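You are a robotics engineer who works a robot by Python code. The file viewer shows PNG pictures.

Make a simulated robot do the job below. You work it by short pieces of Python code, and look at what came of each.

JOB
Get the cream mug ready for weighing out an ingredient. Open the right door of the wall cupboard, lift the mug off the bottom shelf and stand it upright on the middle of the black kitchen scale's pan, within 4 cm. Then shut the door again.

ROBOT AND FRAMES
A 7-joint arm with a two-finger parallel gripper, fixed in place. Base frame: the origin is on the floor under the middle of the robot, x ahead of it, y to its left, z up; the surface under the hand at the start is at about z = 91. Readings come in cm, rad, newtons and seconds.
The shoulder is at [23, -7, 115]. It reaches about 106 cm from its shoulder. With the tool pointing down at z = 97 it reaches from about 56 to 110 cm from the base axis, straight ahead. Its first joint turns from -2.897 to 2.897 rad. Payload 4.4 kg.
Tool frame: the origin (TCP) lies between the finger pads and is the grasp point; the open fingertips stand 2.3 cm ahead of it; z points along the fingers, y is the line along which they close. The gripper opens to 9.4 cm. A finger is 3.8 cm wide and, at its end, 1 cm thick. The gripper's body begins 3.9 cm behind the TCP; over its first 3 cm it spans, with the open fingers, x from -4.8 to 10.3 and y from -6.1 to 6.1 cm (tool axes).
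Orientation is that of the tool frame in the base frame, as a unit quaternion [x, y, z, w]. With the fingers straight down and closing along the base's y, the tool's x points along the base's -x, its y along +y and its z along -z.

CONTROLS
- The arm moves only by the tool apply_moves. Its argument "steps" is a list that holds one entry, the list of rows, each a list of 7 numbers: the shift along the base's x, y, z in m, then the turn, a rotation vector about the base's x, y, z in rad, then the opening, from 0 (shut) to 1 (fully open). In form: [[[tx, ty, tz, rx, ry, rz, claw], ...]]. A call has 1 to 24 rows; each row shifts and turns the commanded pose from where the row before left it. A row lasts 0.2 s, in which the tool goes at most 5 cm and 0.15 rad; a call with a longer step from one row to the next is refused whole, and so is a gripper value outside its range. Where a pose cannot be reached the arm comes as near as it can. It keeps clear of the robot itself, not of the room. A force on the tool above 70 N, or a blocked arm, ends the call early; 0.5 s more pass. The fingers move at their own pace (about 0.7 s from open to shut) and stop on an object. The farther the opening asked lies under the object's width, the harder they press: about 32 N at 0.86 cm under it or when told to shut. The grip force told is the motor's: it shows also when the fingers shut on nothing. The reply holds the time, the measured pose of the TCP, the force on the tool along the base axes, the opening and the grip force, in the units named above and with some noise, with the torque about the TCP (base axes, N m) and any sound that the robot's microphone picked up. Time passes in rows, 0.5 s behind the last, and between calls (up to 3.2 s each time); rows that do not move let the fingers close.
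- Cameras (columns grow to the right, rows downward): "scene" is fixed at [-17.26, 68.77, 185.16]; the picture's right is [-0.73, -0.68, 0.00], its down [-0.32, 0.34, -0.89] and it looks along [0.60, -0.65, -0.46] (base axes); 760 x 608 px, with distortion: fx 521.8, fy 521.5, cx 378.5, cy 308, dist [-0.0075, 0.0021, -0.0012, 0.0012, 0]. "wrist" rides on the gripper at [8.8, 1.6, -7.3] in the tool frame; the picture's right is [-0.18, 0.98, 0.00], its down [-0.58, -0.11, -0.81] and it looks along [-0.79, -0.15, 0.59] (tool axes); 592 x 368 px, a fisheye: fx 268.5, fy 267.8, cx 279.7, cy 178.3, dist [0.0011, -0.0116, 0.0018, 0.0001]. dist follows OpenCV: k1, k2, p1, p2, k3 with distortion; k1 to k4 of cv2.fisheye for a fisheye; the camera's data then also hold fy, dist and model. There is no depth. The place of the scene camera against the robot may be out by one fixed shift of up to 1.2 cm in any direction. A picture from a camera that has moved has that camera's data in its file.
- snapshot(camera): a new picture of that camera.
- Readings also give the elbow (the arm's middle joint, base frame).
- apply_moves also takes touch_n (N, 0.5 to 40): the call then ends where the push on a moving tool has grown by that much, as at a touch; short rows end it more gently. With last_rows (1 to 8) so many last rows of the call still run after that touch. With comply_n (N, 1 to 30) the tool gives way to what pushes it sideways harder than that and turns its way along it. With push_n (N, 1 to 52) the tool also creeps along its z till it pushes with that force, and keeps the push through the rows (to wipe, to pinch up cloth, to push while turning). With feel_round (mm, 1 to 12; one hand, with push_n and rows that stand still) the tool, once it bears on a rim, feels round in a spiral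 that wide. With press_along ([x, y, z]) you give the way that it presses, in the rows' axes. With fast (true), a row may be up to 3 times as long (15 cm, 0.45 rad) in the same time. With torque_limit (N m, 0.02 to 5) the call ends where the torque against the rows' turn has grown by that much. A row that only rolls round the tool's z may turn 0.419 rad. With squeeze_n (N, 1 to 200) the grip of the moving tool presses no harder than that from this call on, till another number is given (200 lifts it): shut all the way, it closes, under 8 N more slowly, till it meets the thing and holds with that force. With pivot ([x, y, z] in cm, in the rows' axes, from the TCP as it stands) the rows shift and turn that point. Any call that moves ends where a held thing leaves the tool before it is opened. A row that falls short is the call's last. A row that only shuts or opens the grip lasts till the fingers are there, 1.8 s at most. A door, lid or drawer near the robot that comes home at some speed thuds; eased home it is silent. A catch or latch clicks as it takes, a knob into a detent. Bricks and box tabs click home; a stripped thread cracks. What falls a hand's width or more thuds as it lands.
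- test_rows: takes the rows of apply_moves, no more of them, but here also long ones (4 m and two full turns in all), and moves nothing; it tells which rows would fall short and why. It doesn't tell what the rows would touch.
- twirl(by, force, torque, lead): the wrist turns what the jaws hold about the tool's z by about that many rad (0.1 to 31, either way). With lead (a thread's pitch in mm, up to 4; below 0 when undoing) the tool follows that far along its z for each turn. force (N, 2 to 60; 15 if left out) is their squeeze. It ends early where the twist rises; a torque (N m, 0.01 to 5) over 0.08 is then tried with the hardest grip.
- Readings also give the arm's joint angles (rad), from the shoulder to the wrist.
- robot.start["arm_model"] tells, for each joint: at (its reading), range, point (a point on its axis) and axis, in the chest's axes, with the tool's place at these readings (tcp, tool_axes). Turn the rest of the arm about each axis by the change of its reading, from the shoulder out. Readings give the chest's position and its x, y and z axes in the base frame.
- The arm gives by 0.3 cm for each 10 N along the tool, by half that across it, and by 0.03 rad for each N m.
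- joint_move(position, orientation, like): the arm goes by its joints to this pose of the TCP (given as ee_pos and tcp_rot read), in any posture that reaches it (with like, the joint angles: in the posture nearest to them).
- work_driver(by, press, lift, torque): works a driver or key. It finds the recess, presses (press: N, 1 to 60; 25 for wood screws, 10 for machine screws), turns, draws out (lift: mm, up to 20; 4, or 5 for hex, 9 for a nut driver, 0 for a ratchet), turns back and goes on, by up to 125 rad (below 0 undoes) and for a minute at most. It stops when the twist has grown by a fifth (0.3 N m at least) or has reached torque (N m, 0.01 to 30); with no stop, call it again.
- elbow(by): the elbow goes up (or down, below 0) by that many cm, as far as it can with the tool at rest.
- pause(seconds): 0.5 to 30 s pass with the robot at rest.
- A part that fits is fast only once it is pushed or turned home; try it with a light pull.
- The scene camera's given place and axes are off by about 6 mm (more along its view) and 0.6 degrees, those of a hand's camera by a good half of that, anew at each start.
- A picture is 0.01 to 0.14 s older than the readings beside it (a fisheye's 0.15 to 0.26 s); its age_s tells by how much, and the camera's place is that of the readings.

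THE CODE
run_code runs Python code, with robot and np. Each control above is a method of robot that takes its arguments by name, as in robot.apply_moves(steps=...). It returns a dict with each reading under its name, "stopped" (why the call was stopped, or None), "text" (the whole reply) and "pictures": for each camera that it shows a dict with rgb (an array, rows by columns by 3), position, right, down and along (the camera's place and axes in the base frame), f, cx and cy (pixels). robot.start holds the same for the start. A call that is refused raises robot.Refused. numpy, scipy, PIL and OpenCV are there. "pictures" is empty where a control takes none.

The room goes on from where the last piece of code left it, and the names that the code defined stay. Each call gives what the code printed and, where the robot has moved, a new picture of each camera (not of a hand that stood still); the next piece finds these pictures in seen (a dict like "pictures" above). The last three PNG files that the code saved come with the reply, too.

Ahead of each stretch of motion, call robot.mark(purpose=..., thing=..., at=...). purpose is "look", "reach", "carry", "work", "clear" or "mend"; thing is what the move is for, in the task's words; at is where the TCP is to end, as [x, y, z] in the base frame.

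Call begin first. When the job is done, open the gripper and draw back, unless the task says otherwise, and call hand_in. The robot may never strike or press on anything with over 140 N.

Request:
begin()

```text
The code runs in /workdir/runs/start0.
t: 0.0
ee_pos: [56.98, -4.0, 164.02]
tcp_rot: [0.0, 1.0, 0.001, -0.001]
wrist_force: [0.7, 0.5, 0.4]
wrist_torque: [-0.02, -0.04, -0.01]
finger_gap: 9.4
finger_force: 0.1
joint angles: [-0.028, -0.14, 0.051, 1.311, 0.007, 1.97, 0.08]
elbow: [20.8, -7.09, 161.91]
chest position: [23.12, -0.08, 114.89]
chest axes: [[1.0, -0.0002, -0.001], [0.0002, 1.0, 0.0002], [0.001, -0.0002, 1.0]]
at 0 s; pictures: scene, wrist
```

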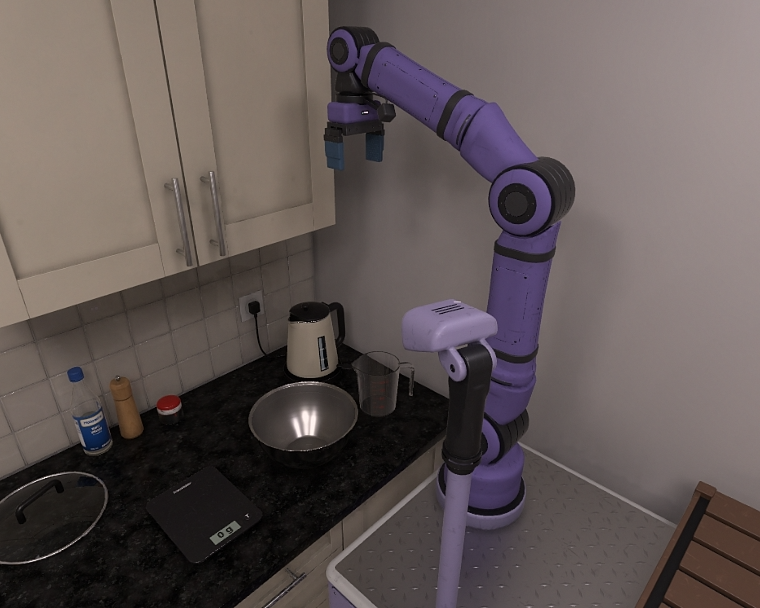

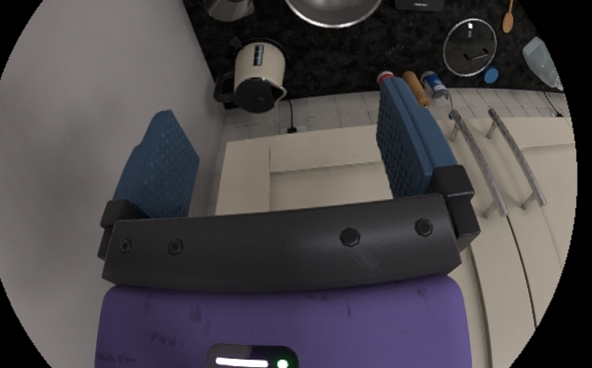

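```python
import numpy as np, cv2, os
from PIL import Image
s=robot.start
print(os.getcwd())
for k,v in s.items():
    if k!='pictures': print(k, v)
for c,p in s['pictures'].items():
    print(c,{k:(v if k!='rgb' else v.shape) for k,v in p.items()})
    im=Image.fromarray(p['rgb']); im=im.resize((im.width*2,im.height*2),Image.LANCZOS); im.save(c+'0.png')
print([m for m in dir(robot) if not m.startswith('_')])
```

```text
/workdir/runs/start0
stopped None
text t: 0.0
ee_pos: [56.98, -4.0, 164.02]
tcp_rot: [0.0, 1.0, 0.001, -0.001]
wrist_force: [0.7, 0.5, 0.4]
wrist_torque: [-0.02, -0.04, -0.01]
finger_gap: 9.4
finger_force: 0.1
joint angles: [-0.028, -0.14, 0.051, 1.311, 0.007, 1.97, 0.08]
elbow: [20.8, -7.09, 161.91]
chest position: [23.12, -0.08, 114.89]
chest axes: [[1.0, -0.0002, -0.001], [0.0002, 1.0, 0.0002], [0.001, -0.0002, 1.0]]
t 0.0
ee_pos [56.98, -4.0, 164.02]
tcp_rot [0.0, 1.0, 0.001, -0.001]
wrist_force [0.7, 0.5, 0.4]
wrist_torque [-0.02, -0.04, -0.01]
finger_gap 9.4
finger_force 0.1
joint angles [-0.028, -0.14, 0.051, 1.311, 0.007, 1.97, 0.08]
elbow [20.8, -7.09, 161.91]
chest position [23.12, -0.08, 114.89]
chest axes [[1.0, -0.0002, -0.001], [0.0002, 1.0, 0.0002], [0.001, -0.0002, 1.0]]
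arm_model {'at': [-0.02723, -0.1398, 0.05096, 1.31127, 0.00768, 1.96995, 0.08081], 'range': [[-2.86234, 2.86234], [-1.46608, 2.05949], [-2.56563, 2.56563], [0.03491, 2.56563], [-2.86234, 2.86234], [-2.00713, 2.00713], [-3.00197, 3.00197]], 'point': [[-0.1, -6.98, -15.95], [-0.11, -6.98, 0.05], [-2.08, -7.02, 13.91], [-2.53, -6.82, 46.82], [8.0, -5.93, 55.83], [33.81, -3.84, 66.79], [33.82, -3.84, 59.79]], 'axis': [[0.001, -0.0002, -1.0], [-0.0271, 0.9996, -0.0002], [-0.1403, -0.0036, 0.9901], [-0.0775, 0.997, -0.0074], [0.918, 0.0743, 0.3896], [-0.0805, 0.9968, -0.0003], [0.0011, -0.0002, -1.0]], 'slides': [False, False, False, False, False, False, False], 'tcp': [33.83, -3.85, 49.09], 'tool_axes': [[-1.0, 0.0002, -0.0011], [0.0002, 1.0, -0.0002], [0.0011, -0.0002, -1.0]]}
scene {'position': array([-17.26,  68.77, 185.16]), 'right': array([-0.7311, -0.6823,  0.    ]), 'down': array([-0.3167,  0.3393, -0.8858]), 'along': array([ 0.6044, -0.6476, -0.4641]), 'f': 521.8, 'cx': 378.5, 'cy': 308.0, 'fy': 521.5, 'dist': array([-0.0075,  0.0021, -0.0012,  0.0012,  0.    ]), 'model': 'radial', 'age_s': 0.116, 'rgb': (608, 760, 3)}
wrist {'position': array([ 48.44,  -2.26, 171.3 ]), 'right': array([ 0.1836,  0.983 , -0.    ]), 'down': array([ 0.5823, -0.1088,  0.8056]), 'along': array([ 0.7919, -0.1479, -0.5924]), 'f': 268.5, 'cx': 279.7, 'cy': 178.3, 'fy': 267.8, 'dist': array([ 0.0011, -0.0116,  0.0018,  0.0001]), 'model': 'fisheye', 'age_s': 0.228, 'rgb': (368, 592, 3)}
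['Refused', 'start']
at 0 s; pictures: scene0.png, wrist0.png
```

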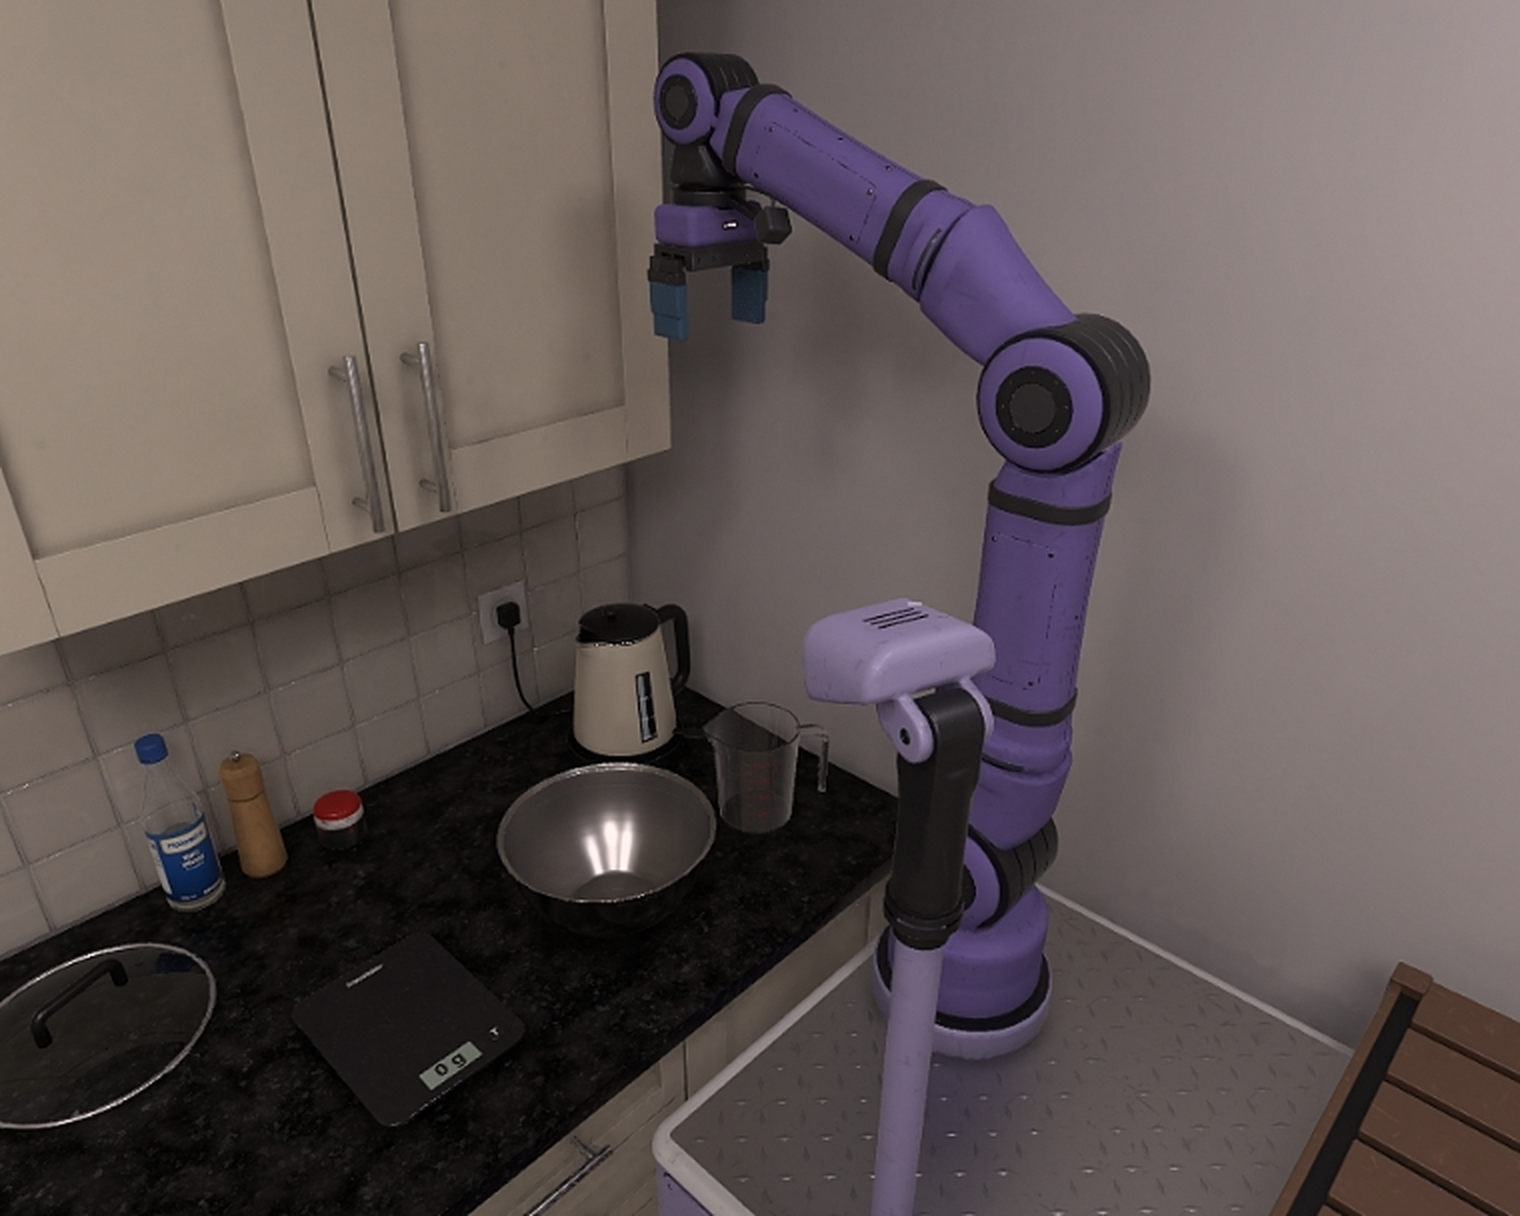

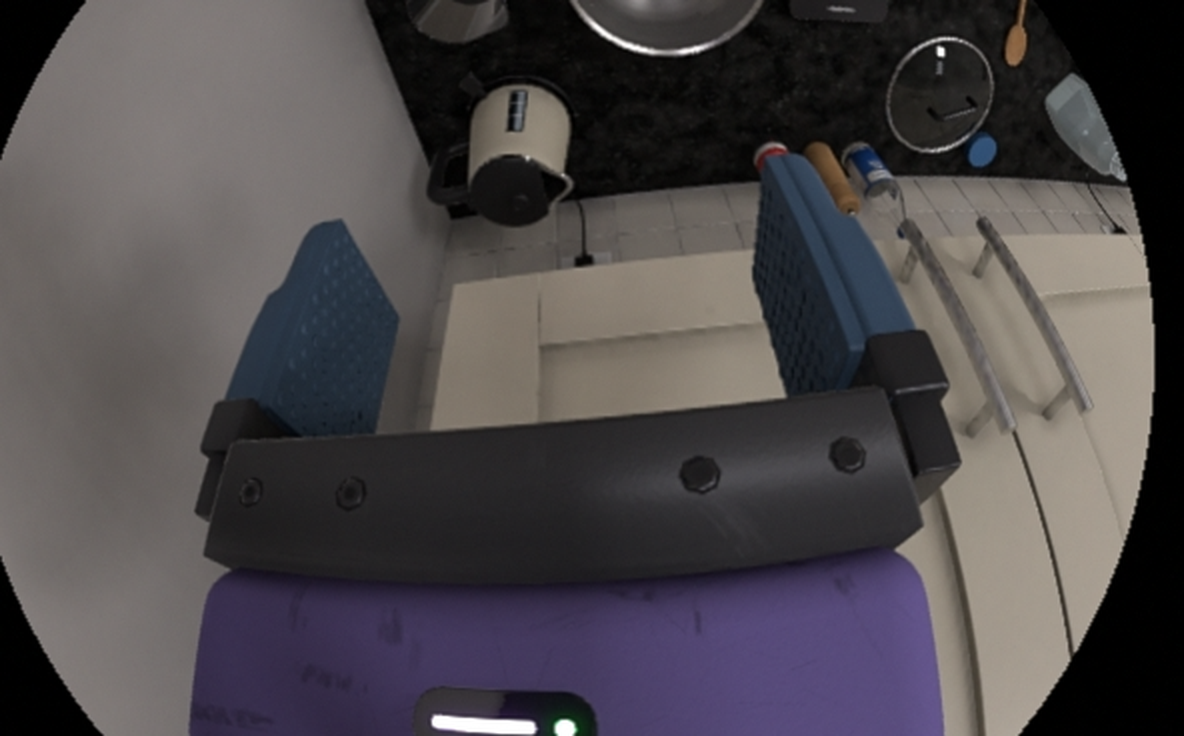

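```python
from scipy.spatial.transform import Rotation as Rot
from PIL import ImageDraw
def K_(p): return np.array([[p['f'],0,p['cx']],[0,p['fy'],p['cy']],[0,0,1.]])
def Rc(p): return np.array([p['right'],p['down'],p['along']]).T
def ray(p,u,v):
    pt=np.array([[[u,v]]],float)
    if p['model']=='fisheye':
        x=(u-p['cx'])/p['f']; y=(v-p['cy'])/p['fy']; td=np.hypot(x,y); k=p['dist']; th=td
        for _ in range(30):
            th=td/(1+k[0]*th**2+k[1]*th**4+k[2]*th**6+k[3]*th**8)
        d=np.array([np.sin(th)*x/max(td,1e-9),np.sin(th)*y/max(td,1e-9),np.cos(th)])
    else:
        n=cv2.undistortPoints(pt,K_(p),np.array(p['dist']))[0,0]; d=np.array([n[0],n[1],1.])
    d=Rc(p)@d
    return np.array(p['position'],float), d/np.linalg.norm(d)
def proj(p,P):
    P=np.atleast_2d(np.array(P,float)); c=(P-np.array(p['position']))@Rc(p)
    if p['model']=='fisheye':
        r=np.hypot(c[:,0],c[:,1]); th=np.arctan2(r,c[:,2]); k=p['dist']
        td=th*(1+k[0]*th**2+k[1]*th**4+k[2]*th**6+k[3]*th**8)
        return np.c_[p['cx']+p['f']*td*c[:,0]/np.maximum(r,1e-9), p['cy']+p['fy']*td*c[:,1]/np.maximum(r,1e-9)]
    uv,_=cv2.projectPoints(c.reshape(-1,1,3),np.zeros(3),np.zeros(3),K_(p),np.array(p['dist']))
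    return uv.reshape(-1,2)
def tri(*rays):
    A=np.zeros((3,3));b=np.zeros(3)
    for o,d in rays:
        M=np.eye(3)-np.outer(d,d);A+=M;b+=M@o
    X=np.linalg.solve(A,b)
    return X.round(2),[round(float(np.linalg.norm(np.cross(X-o,d))),2) for o,d in rays]
def hit(r,ax,val):
    o,d=r; return o+d*(val-o[ax])/d[ax]
def crop(p,x0,y0,x1,y1,z,name,gain=1.0,marks=None,step=10,gamma=1.0):
    a=p['rgb'][y0:y1,x0:x1].astype(float)
    a=np.clip(255*(a*gain/255)**gamma,0,255).astype(np.uint8)
    im=Image.fromarray(a).resize(((x1-x0)*z,(y1-y0)*z),Image.BICUBIC); d=ImageDraw.Draw(im)
    for x in range((x0//step+1)*step,x1,step):
        X=(x-x0+.5)*z; d.line([X,0,X,8],fill='yellow'); d.text((X-8,9),str(x),fill='yellow')
    for y in range((y0//step+1)*step,y1,step):
        Y=(y-y0+.5)*z; d.line([0,Y,8,Y],fill='yellow'); d.text((10,Y-5),str(y),fill='yellow')
    if marks is not None:
        for u,v in marks:
            X=(u-x0+.5)*z;Y=(v-y0+.5)*z; d.ellipse([X-1.5,Y-1.5,X+1.5,Y+1.5],fill='red')
    im.save(name)
S0=s['pictures']['scene'];W0=s['pictures']['wrist']
crop(S0,150,160,250,280,9,'a.png')
crop(W0,430,90,570,230,8,'b.png')
crop(W0,200,100,340,220,8,'c.png')
```

```text
at 0 s; pictures: a.png, b.png, c.png
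```

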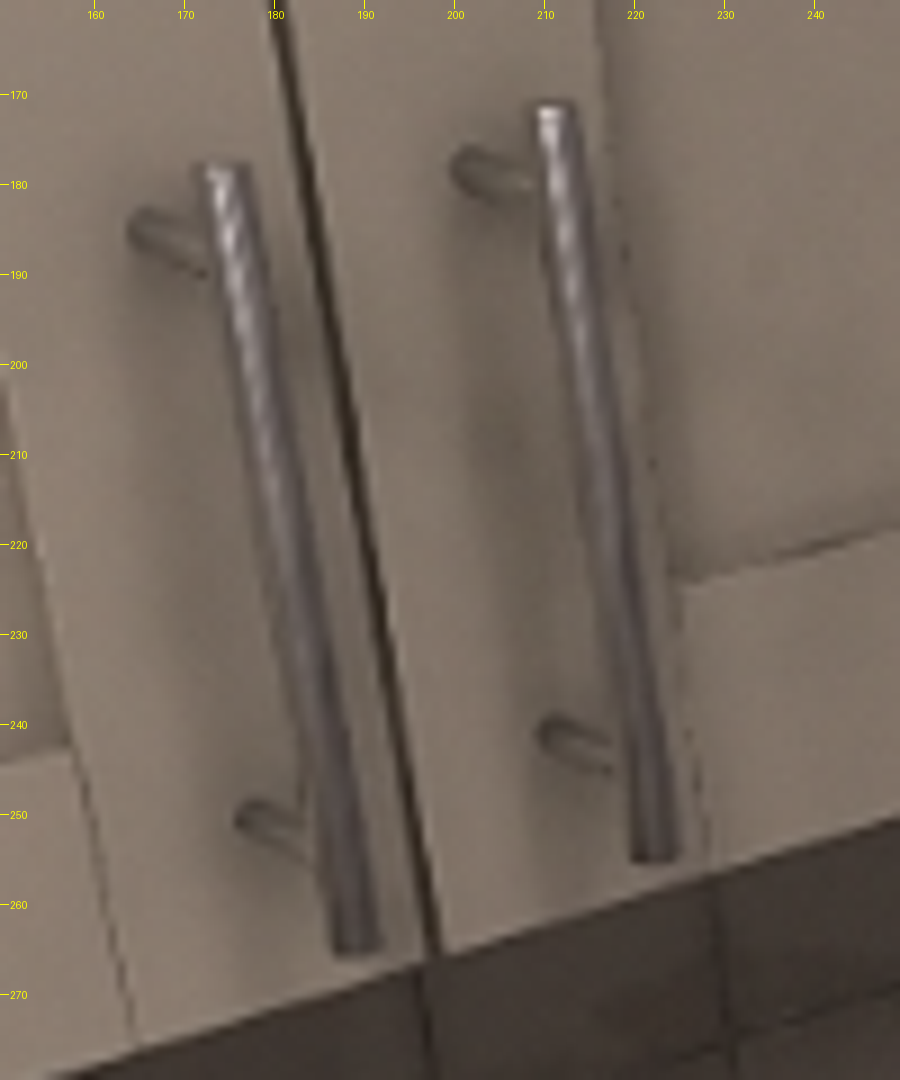

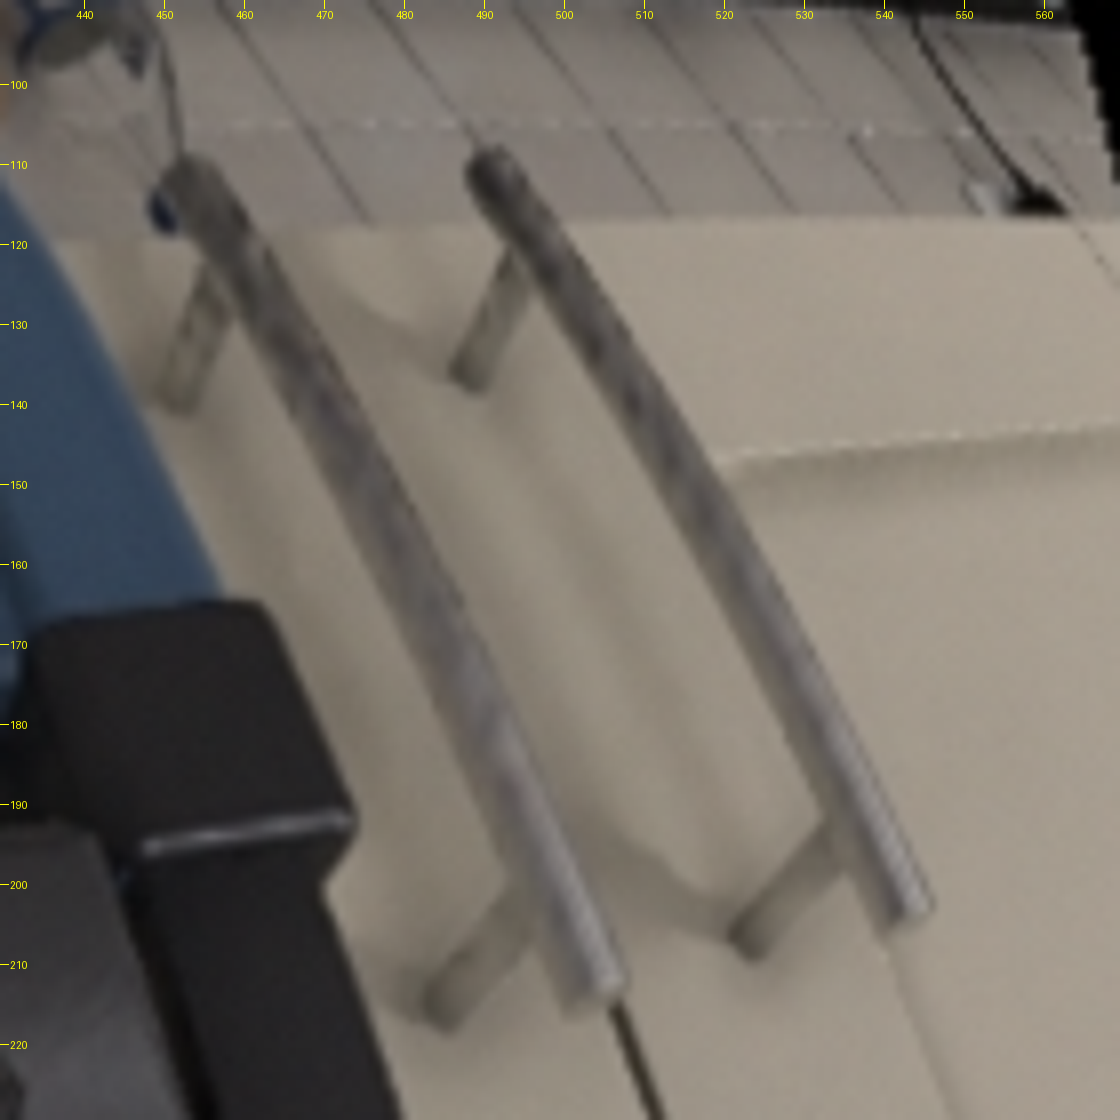

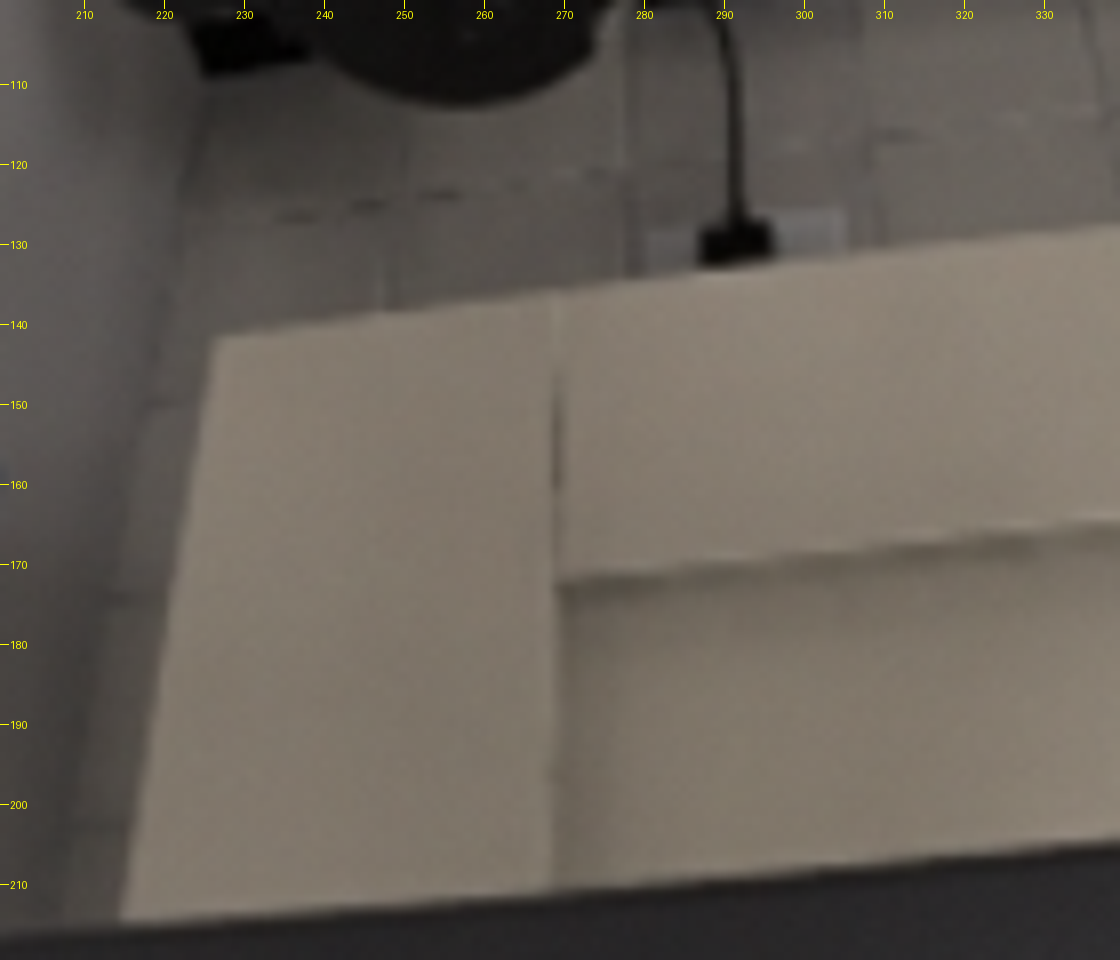

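```python
crop(S0,290,110,400,250,8,'a.png')
crop(S0,130,450,280,580,7,'b.png',gamma=0.6)
crop(W0,360,0,500,110,8,'c.png',gamma=0.6)
pairs={'Rtop':((210.8,171.2),(504,213.5)),'Rbot':((222,254.8),(452.6,111.5)),
'Ltop':((174.2,178.3),(543,203.3)),'Lbot':((189,265),(490.6,110.5)),
'Rpost_top':((201.5,178.2),(484.5,215.5)),'Rpost_bot':((211,241),(451.5,139)),
'Lpost_top':((165.3,185),(523,207)),'Lpost_bot':((177,250.5),(488,136.5)),
'corner':((335,223.5),(226.5,141.7)),'inner':((312,202),(269,172))}
for k,(a,b) in pairs.items(): print(k,tri(ray(S0,*a),ray(W0,*b)))
```

```text
Rtop (array([ 72.65,  18.26, 162.02]), [0.57, 0.57])
Rbot (array([ 72.72,  18.28, 145.37]), [0.52, 0.52])
Ltop (array([ 72.66,  25.61, 161.98]), [0.59, 0.59])
Lbot (array([ 72.71,  25.62, 145.41]), [0.49, 0.49])
Rpost_top (array([ 76.55,  18.26, 160.09]), [0.55, 0.55])
Rpost_bot (array([ 76.37,  18.27, 147.35]), [0.54, 0.54])
Lpost_top (array([ 76.63,  25.64, 160.11]), [0.57, 0.57])
Lpost_bot (array([ 76.58,  25.66, 147.29]), [0.57, 0.57])
corner (array([ 75.49, -15.23, 143.41]), [0.36, 0.36])
inner (array([ 75.82,  -8.55, 150.08]), [0.44, 0.44])
at 0 s; pictures: a.png, b.png, c.png
```

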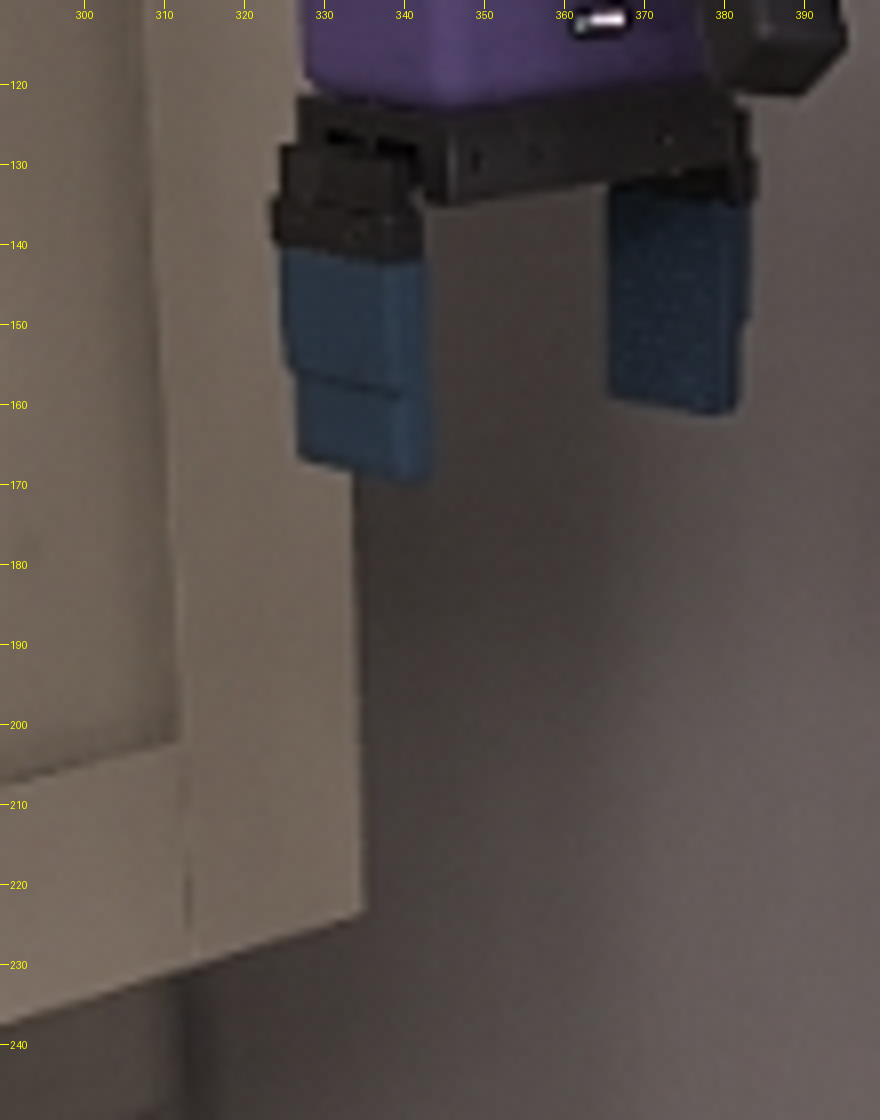

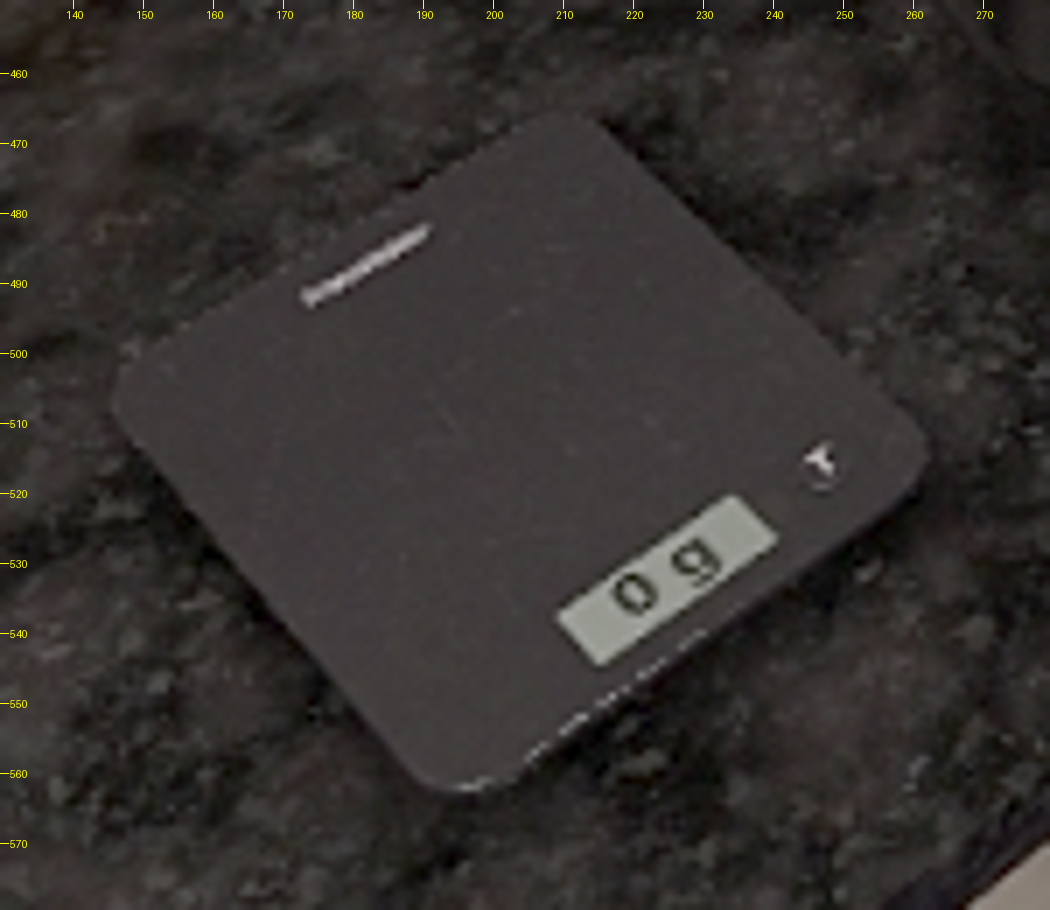

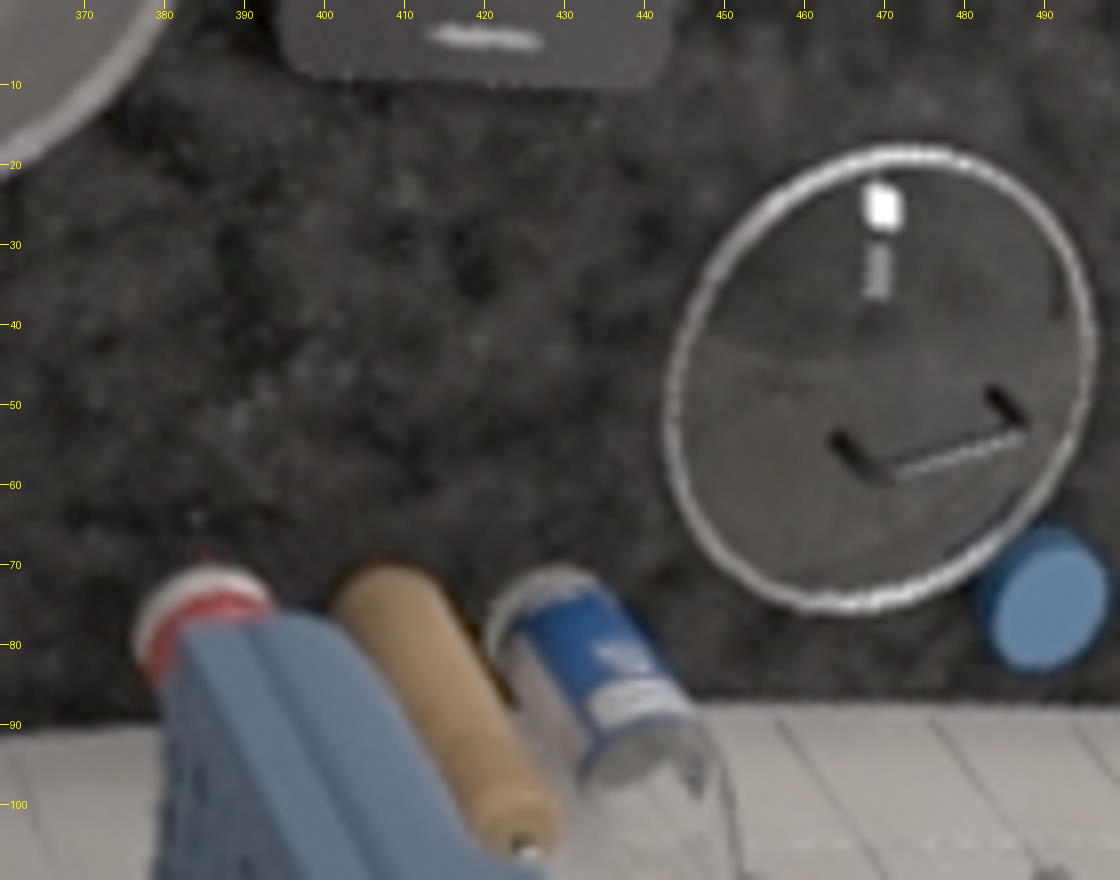

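```python
tp=np.array(s['ee_pos'])
tips=[tp+[dx,dy,-2.3] for dy in(4.7,5.7,-4.7,-5.7) for dx in (1.9,-1.9)]
print(proj(S0,tips).round(1)); print(proj(W0,tips).round(1))
crop(S0,310,110,400,190,12,'a.png',marks=proj(S0,tips),gamma=0.7)
crop(W0,90,50,490,240,3,'b.png',marks=proj(W0,tips),gamma=0.7,step=20)
print('logo',tri(ray(S0,181.8,487.3),ray(W0,420.2,4.2)))
print('mill',tri(ray(S0,118,377),ray(W0,425,106)))
for z in (92.5,93):
  cs=[hit(ray(S0,*uv),2,z) for uv in [(211,462.5),(265,515.5),(195,566),(142.5,505.5)]]
  print(np.round(cs,1),np.mean(cs,0))
print('corner counter',hit(ray(W0,225,109),2,91), hit(ray(W0,182,2),2,91),hit(ray(S0,447,398),2,91),hit(ray(S0,346,344),2,91))
print('front edge',hit(ray(S0,440,430),2,91),hit(ray(S0,235,598),2,91))
print('elbow',proj(S0,[s['elbow'],[23,-7,115],[23,-7,99]]))
for z in (100,110,120,130,140,145,150): print(z,hit(ray(S0,450,325),2,z).round(1),hit(ray(S0,460,465),2,z).round(1),hit(ray(S0,447,600),2,z).round(1))
```

```text
[[330.9 171.4]
 [344.5 174.6]
 [327.  172.3]
 [340.6 175.5]
 [364.9 163.6]
 [378.4 166.4]
 [368.2 162.8]
 [381.8 165.6]]
[[371.3 141.2]
 [376.   81.3]
 [389.1 139.4]
 [397.4  79.9]
 [202.4 161.9]
 [172.8 112.6]
 [187.3 164.1]
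 [156.  116.7]]
logo (array([73.93, 36.21, 93.56]), [0.53, 0.53])
mill (array([102.74,  34.75, 109.25]), [0.66, 0.66])
[[77.7 27.1 92.5]
 [55.  27.6 92.5]
 [55.  44.4 92.5]
 [77.1 44.7 92.5]] [66.20385416 35.97852139 92.5       ]
[[77.2 27.4 93. ]
 [54.6 27.9 93. ]
 [54.6 44.6 93. ]
 [76.6 44.8 93. ]] [65.75347722 36.15546656 93.        ]
corner counter [107.68551072 -34.67919376  91.        ] [ 63.12928015 -34.59020266  91.        ] [ 51.97254941 -34.77119954  91.        ] [ 95.328726   -35.49371688  91.        ]
front edge [ 45.00072712 -22.16469304  91.        ] [44.53879697 42.36269041 91.        ]
elbow [[529.22916439 199.73009861]
 [488.11489112 424.44140797]
 [480.9047511  481.7941201 ]]
100 [ 68.1 -57.3 100. ] [ 28.7  -7.2 100. ] [ 12.   20.4 100. ]
110 [ 58.  -42.5 110. ] [ 23.3   1.8 110. ] [  8.5  26.1 110. ]
120 [ 48.  -27.7 120. ] [ 17.9  10.7 120. ] [  5.1  31.8 120. ]
130 [ 38.  -12.9 130. ] [ 12.5  19.6 130. ] [  1.7  37.4 130. ]
140 [ 28.    1.9 140. ] [  7.1  28.5 140. ] [ -1.8  43.1 140. ]
145 [ 23.    9.3 145. ] [  4.4  33.  145. ] [ -3.5  46.  145. ]
150 [ 18.   16.7 150. ] [  1.7  37.4 150. ] [ -5.2  48.8 150. ]
at 0 s; pictures: a.png, b.png
```

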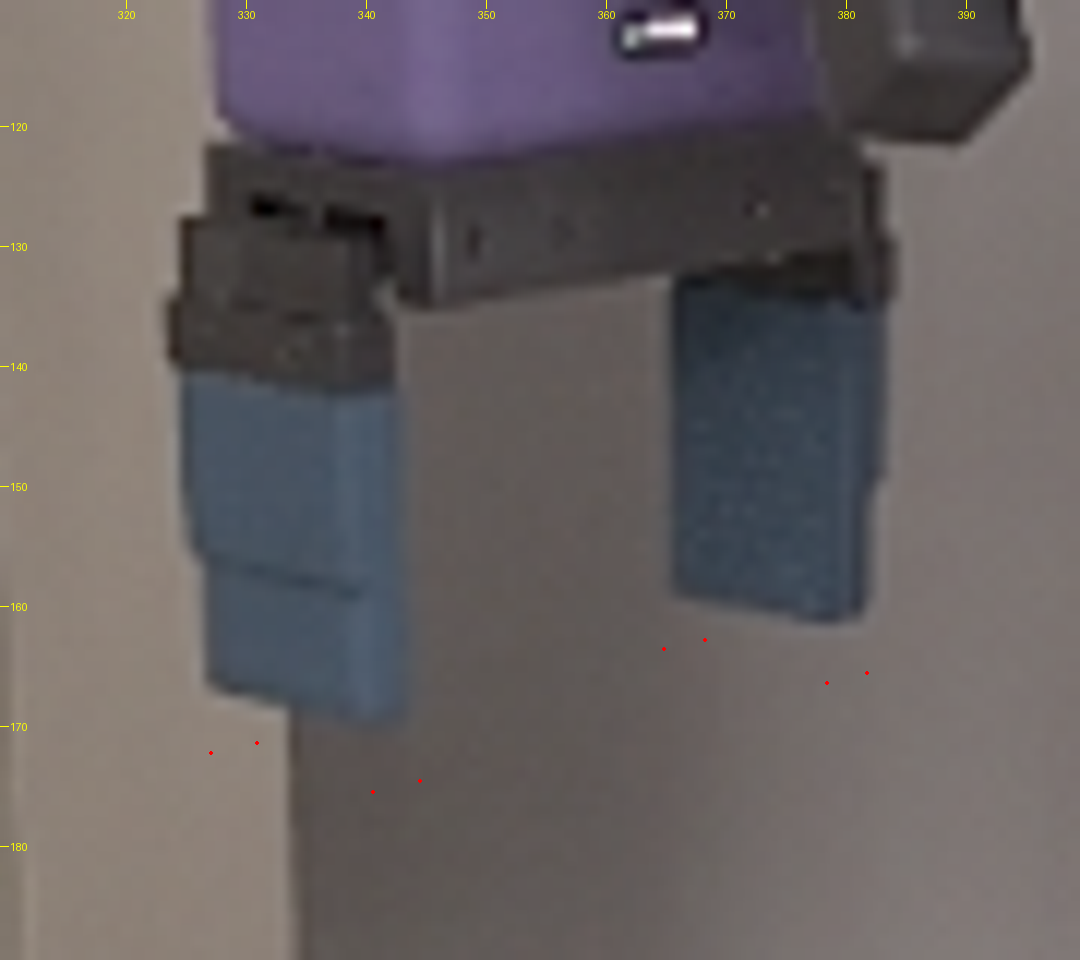

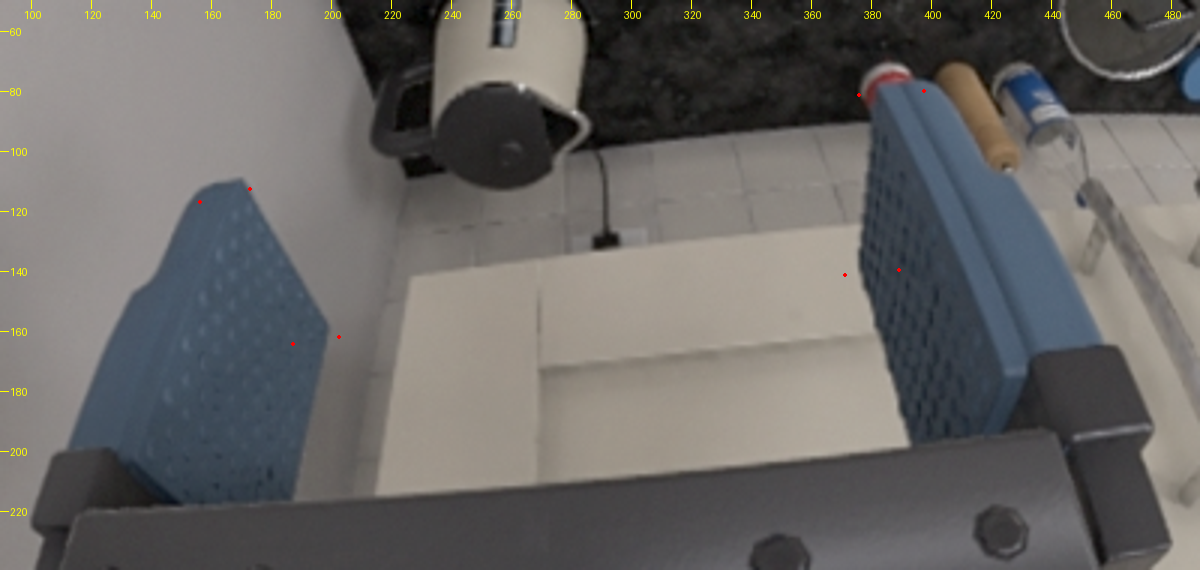

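```python
am=s['arm_model']; CH=np.array(s['chest position']); CA=np.array(s['chest axes']).T
q0=np.array(am['at']); PT=np.array(am['point']); AX=np.array(am['axis']); AX/=np.linalg.norm(AX,axis=1)[:,None]; RG=np.array(am['range'])
def fk(q):
    R=np.eye(3);t=np.zeros(3);P=[];A=[]
    for i in range(7):
        P.append(CH+CA@(R@PT[i]+t));A.append(CA@R@AX[i])
        Ri=cv2.Rodrigues(AX[i]*(q[i]-q0[i]))[0]
        t=t+R@(PT[i]-Ri@PT[i]);R=R@Ri
    return CH+CA@(R@np.array(am['tcp'])+t), CA@R@np.array(am['tool_axes']).T, np.array(P),np.array(A)
def ori(yaw,pitch,up=True):
    y,p=np.radians([yaw,pitch]); z=np.array([np.cos(y)*np.cos(p),np.sin(y)*np.cos(p),-np.sin(p)])
    yy=np.array([np.sin(y),-np.cos(y),0])*(1 if up else -1)
    return np.array([np.cross(yy,z),yy,z]).T
def ik(q,p,R,it=40):
    q=np.array(q,float)
    for _ in range(it):
        t,Rt,P,A=fk(q)
        e=np.r_[(p-t)/100,0.3*Rot.from_matrix(R@Rt.T).as_rotvec()]
        if np.linalg.norm(e)<1e-5:break
        J=np.r_[np.cross(A,(t-P)/100).T,0.3*A.T]
        free=np.ones(7)
        for k in range(3):
            Jf=J*free; dq=Jf.T@np.linalg.solve(Jf@Jf.T+1e-4*np.eye(6),e)
            bad=((q+dq<RG[:,0])|(q+dq>RG[:,1]))&(free>0)
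            if not bad.any():break
            free[bad]=0
        q=np.clip(q+dq*min(1,0.3/max(abs(dq).max(),1e-9)),RG[:,0],RG[:,1])
    return q,np.linalg.norm(e)
print(fk(s['joint angles'])[:3])
HINGE=np.array([77.0,-14.8]); H0=np.array([72.6,18.3])
def hpos(th):
    a=np.radians(th);c,s_=np.cos(a),np.sin(a);return HINGE+np.array([[c,-s_],[s_,c]])@(H0-HINGE)
rng=np.random.default_rng(0)
def sols(p,R,n=60):
    out=[]
    for i in range(n):
        q=q0+rng.normal(0,1,7)*[.6,.3,.6,.3,1.5,1,1.5]; q=np.clip(q,RG[:,0]+.05,RG[:,1]-.05)
        q,e=ik(q,p,R,80)
        if e<1e-4: out.append(q)
    return sorted(out,key=lambda q:fk(q)[2][3][1])
for th,yaw in ((0,0),(90,20)):
    print(th,hpos(th))
    for q in sols(np.r_[hpos(th),153],ori(yaw,0),30): print(q.round(2),fk(q)[2][3].round(0))
r=robot.test_rows(steps=[[[0.08,0.22,-0.11,*Rot.from_matrix(ori(0,0)@fk(q0)[1].T).as_rotvec(),0.5]]]);print(r)
```

```text
(array([ 56.98539594,  -3.93016028, 163.96205572]), array([[-1.00000052e+00, -9.57112995e-04,  5.70140509e-04],
       [-9.57039607e-04,  9.99999437e-01, -6.07625568e-04],
       [-5.69558901e-04, -6.08190937e-04, -1.00000080e+00]]), array([[ 23.002654  ,  -7.05679   ,  98.938704  ],
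       [ 23.00865646,  -7.05998338, 114.938714  ],
       [ 21.04977038,  -7.1039443 , 128.80028441],
       [ 20.62597918,  -6.91077276, 161.71069027],
       [ 31.1602204 ,  -6.01631771, 170.71530125],
       [ 56.97476584,  -3.91294406, 181.66206749],
       [ 56.98105634,  -3.91579664, 174.66206012]]))
0 [72.6 18.3]
[-1.61 -0.14 -0.85  1.97 -1.96  0.85 -1.16] [ 26. -11. 162.]
[-0.9  -0.09 -0.21  1.97 -1.94  0.75 -1.1 ] [ 24.  -8. 162.]
[-0.81 -0.09 -0.13  1.97 -1.94  0.74 -1.1 ] [ 23.  -7. 162.]
[-0.77 -0.09 -0.09  1.97 -1.94  0.74 -1.1 ] [ 23.  -7. 162.]
[-0.74 -0.09 -0.07  1.97 -1.94  0.74 -1.09] [ 23.  -7. 162.]
[-0.55 -0.09  0.12  1.97 -1.94  0.72 -1.08] [ 23.  -7. 162.]
[-0.11 -0.1   0.52  1.97 -1.93  0.67 -1.06] [ 22.  -5. 162.]
[ 0.38 -0.16  0.93  1.97 -1.93  0.59 -1.  ] [ 20.  -2. 161.]
[ 0.54 -0.21  1.06  1.97 -1.93  0.53 -0.96] [ 18.  -0. 161.]
[ 0.63 -0.24  1.11  1.97 -1.93  0.49 -0.93] [ 18.   1. 161.]
[-2.46  0.27 -2.01  1.97  1.21 -0.46  2.24] [ 17.   3. 160.]
[ 0.71 -0.29  1.15  1.97  1.2  -0.43  2.26] [ 17.   3. 160.]
[ 0.75 -0.31  1.16  1.97  1.19 -0.41  2.29] [ 16.   4. 160.]
[ 0.95 -0.51  1.19  1.97 -2.17  0.2  -0.49] [ 14.  13. 156.]
[ 0.98 -0.54  1.18  1.97  0.87 -0.17  2.78] [ 14.  14. 156.]
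[ 0.98 -0.54  1.18  1.97  0.86 -0.17  2.79] [ 14.  14. 156.]
[ 1.   -0.56  1.18  1.97  0.78 -0.15  2.88] [ 14.  15. 155.]
[ 1.09 -0.68  1.15  1.97  2.85  0.11  0.9 ] [ 13.  19. 152.]
[ 1.1  -0.7   1.14  1.97  2.61  0.12  1.16] [ 13.  20. 152.]
[ 1.11 -0.71  1.14  1.97 -0.61 -0.13 -1.9 ] [ 13.  21. 151.]
[ 1.12 -0.73  1.13  1.97 -0.71 -0.14 -1.78] [ 13.  21. 151.]
[ 1.14 -0.75  1.12  1.97 -0.82 -0.16 -1.66] [ 14.  22. 150.]
[ 1.26 -0.93  1.05  1.97  1.97  0.35  1.98] [ 16.  29. 144.]
90 [ 43.9 -19.2]
[-1.13 -1.4  -0.32  2.34 -1.16  0.75 -2.52] [  5. -49. 127.]
[-0.94 -1.33 -0.4   2.34 -0.96  0.56 -2.69] [ -2. -44. 130.]
[-0.92 -1.32 -0.4   2.34 -0.93  0.54 -2.72] [ -3. -43. 130.]
[ 0.26 -0.78 -0.46  2.34  1.28  0.94  1.52] [ -6.  -1. 151.]
[ 0.43 -0.72 -0.41  2.34  1.35  1.08  1.47] [ -3.   3. 152.]
[ 0.55 -0.69 -0.37  2.34  1.38  1.17  1.45] [ -0.   6. 153.]
[ 1.11 -0.61 -0.12  2.34  1.51  1.54  1.41] [ 12.  13. 156.]
{'stopped': None, 'text': 'every row is in reach', 'every row is in reach': '', 'pictures': {}}
at 0 s; pictures: scene, wrist
```

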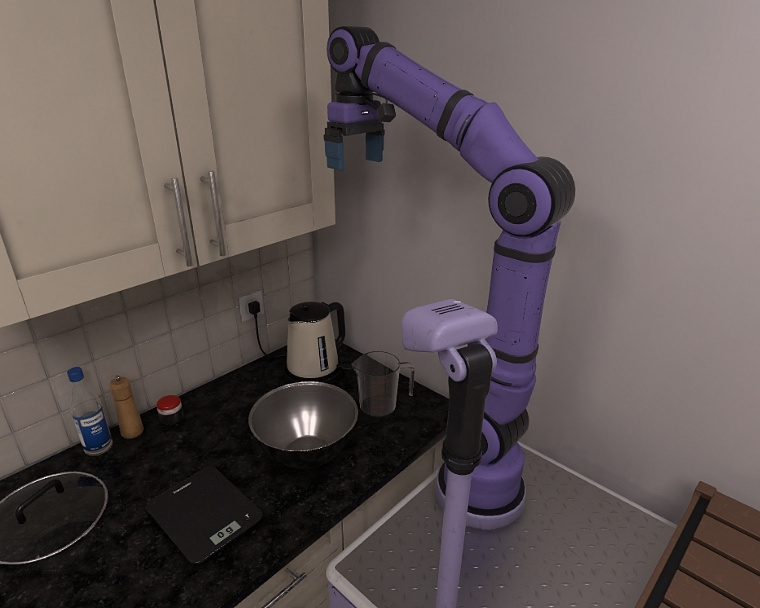

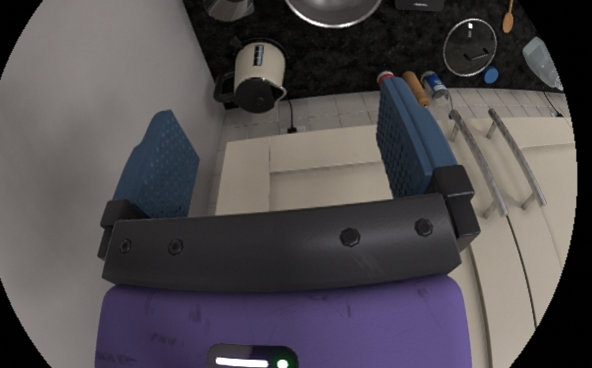

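```python
from scipy.interpolate import PchipInterpolator, CubicSpline
def O(yaw,pitch): return ori(yaw,pitch,up=False)
cmd={'p':np.array([57.0,-4.0,164.0]),'R':O(0,90),'s':np.array([57.0,-4.0,164.0,0,90,1.0])}
def rows_from(states,p=None,R=None):
    p=cmd['p'] if p is None else p; R=cmd['R'] if R is None else R; rows=[]
    for st in states:
        R2=O(st[3],st[4]); p2=np.array(st[:3],float)
        rows.append([*map(float,(p2-p)/100),*map(float,Rot.from_matrix(R2@R.T).as_rotvec()),float(np.clip(st[5],0,1))]); p,R=p2,R2
    return rows
def ease(n,a=0.3):
    t=np.linspace(0,1,2001); v=np.minimum(1,np.minimum(t,1-t)/a); v=np.sin(v*np.pi/2); c=np.cumsum(v); c/=c[-1]
    return np.interp(np.arange(1,n+1)/n,t,c)
def spline(wps,n,start=None):
    W=np.array([cmd['s'] if start is None else start]+[list(w) for w in wps],float)
    d=np.sqrt((np.diff(W[:,:3],axis=0)**2).sum(1)+((np.diff(W[:,3:5],axis=0)*0.4)**2).sum(1))+1e-3
    u=np.r_[0,np.cumsum(d)]/d.sum()
    return PchipInterpolator(u,W)(ease(n))
def show(r):
    print(r['text'])
def go(states,**kw):
    global last
    r=robot.apply_moves(steps=[rows_from(states)],**kw); last=r
    st=np.array(states[-1],float); cmd.update(p=st[:3].copy(),R=O(st[3],st[4]),s=st)
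    print('stopped:',r['stopped']); print(r['text'])
    print('err',(np.array(r['ee_pos'])-cmd['p']).round(2),Rot.from_matrix(Rot.from_quat(r['tcp_rot']).as_matrix()@cmd['R'].T).as_rotvec().round(3))
    return r
def sim(states,q,every=1):
    for i,st in enumerate(states):
        q,e=ik(q,np.array(st[:3]),O(st[3],st[4])); P=fk(q)[2]
        if i%every==0 or i==len(states)-1: print(np.round(st,1),q.round(2),'el',P[3].round(0),'wr',P[5].round(0),round(e,4))
    return q
np.set_printoptions(suppress=True,linewidth=200)
A=spline([[63.5,16.3,155.5,12,20,0.45]],14)
q=sim(A,q0,2)
B=[[*hpos(t),155.5,12+12*t/88,20,0] for t in np.linspace(0,88,12)]
q=sim(B,q)
rw=np.array(rows_from(A));print(np.linalg.norm(rw[:,:3],axis=1).max(),np.linalg.norm(rw[:,3:6],axis=1).max())
print(robot.test_rows(steps=[rows_from(list(A[1::2])+B)])['text'])
```

```text
[ 57.1  -3.7 163.9   0.2  88.8   1. ] [-0.03 -0.15  0.06  1.32  0.01  1.95  0.08] el [ 20.  -7. 162.] wr [ 57.  -4. 182.] 0.0
[ 57.9  -1.2 162.8   1.7  80.3   0.9] [-0.05 -0.19  0.09  1.39 -0.    1.77  0.12] el [ 18.  -7. 162.] wr [ 55.  -1. 180.] 0.0
[ 59.1   2.4 161.3   3.8  67.8   0.8] [-0.08 -0.25  0.15  1.51 -0.02  1.5   0.16] el [ 15.  -7. 161.] wr [ 52.   2. 178.] 0.0
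[ 60.3   6.2 159.7   6.   55.    0.7] [-0.1  -0.31  0.21  1.64 -0.06  1.2   0.21] el [ 13.  -7. 161.] wr [ 50.   5. 174.] 0.0
[ 61.4   9.9 158.2   8.2  42.2   0.6] [-0.09 -0.34  0.28  1.76 -0.12  0.9   0.29] el [ 11.  -7. 160.] wr [ 48.   8. 170.] 0.0
[ 62.6  13.5 156.7  10.3  29.7   0.5] [-0.04 -0.37  0.38  1.88 -0.22  0.59  0.41] el [ 10.  -6. 160.] wr [ 47.  11. 165.] 0.0
[ 63.4  16.  155.6  11.8  21.2   0.5] [ 0.07 -0.38  0.5   1.95 -0.31  0.38  0.53] el [  9.  -4. 160.] wr [ 47.  13. 162.] 0.0
[ 63.5  16.3 155.5  12.   20.    0.4] [ 0.09 -0.38  0.53  1.96 -0.33  0.35  0.55] el [  9.  -4. 160.] wr [ 47.  13. 162.] 0.0
[ 72.6  18.3 155.5  12.   20.    0. ] [ 0.35 -0.19  0.78  1.8  -0.5   0.32  0.68] el [ 18.  -2. 161.] wr [ 56.  15. 162.] 0.0
[ 68.   17.4 155.5  13.1  20.    0. ] [ 0.19 -0.29  0.61  1.89 -0.34  0.31  0.54] el [ 14.  -3. 161.] wr [ 52.  14. 162.] 0.0
[ 63.6  15.8 155.5  14.2  20.    0. ] [ 0.04 -0.38  0.47  1.97 -0.25  0.32  0.45] el [  9.  -5. 160.] wr [ 48.  12. 162.] 0.0
[ 59.5  13.6 155.5  15.3  20.    0. ] [-0.08 -0.47  0.35  2.04 -0.19  0.35  0.37] el [  5.  -7. 158.] wr [ 43.   9. 162.] 0.0
[ 55.7  10.9 155.5  16.4  20.    0. ] [-0.19 -0.56  0.24  2.1  -0.16  0.38  0.3 ] el [  2. -10. 157.] wr [ 40.   6. 162.] 0.0
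[ 52.4   7.7 155.5  17.5  20.    0. ] [-0.29 -0.65  0.14  2.15 -0.14  0.43  0.24] el [ -1. -14. 155.] wr [ 36.   3. 162.] 0.0
[ 49.5   4.1 155.5  18.5  20.    0. ] [-0.37 -0.74  0.04  2.18 -0.14  0.48  0.17] el [ -4. -17. 152.] wr [ 34.  -1. 162.] 0.0
[ 47.1   0.1 155.5  19.6  20.    0. ] [-0.44 -0.83 -0.06  2.21 -0.14  0.54  0.1 ] el [ -5. -21. 150.] wr [ 31.  -6. 162.] 0.0
[ 45.3  -4.2 155.5  20.7  20.    0. ] [-0.5  -0.91 -0.15  2.21 -0.15  0.61  0.03] el [ -7. -24. 147.] wr [ 30. -10. 162.] 0.0
[ 44.2  -8.8 155.5  21.8  20.    0. ] [-0.56 -0.97 -0.24  2.2  -0.17  0.67 -0.04] el [ -7. -27. 145.] wr [ 29. -15. 162.] 0.0
[ 43.6 -13.4 155.5  22.9  20.    0. ] [-0.61 -1.03 -0.34  2.17 -0.19  0.74 -0.12] el [ -7. -30. 142.] wr [ 28. -20. 162.] 0.0
[ 43.8 -18.  155.5  24.   20.    0. ] [-0.67 -1.07 -0.43  2.13 -0.22  0.8  -0.19] el [ -7. -33. 141.] wr [ 29. -25. 162.] 0.0
0.02096125409221316 0.11322424409374594
every row is in reach
at 0 s; pictures: scene, wrist
```

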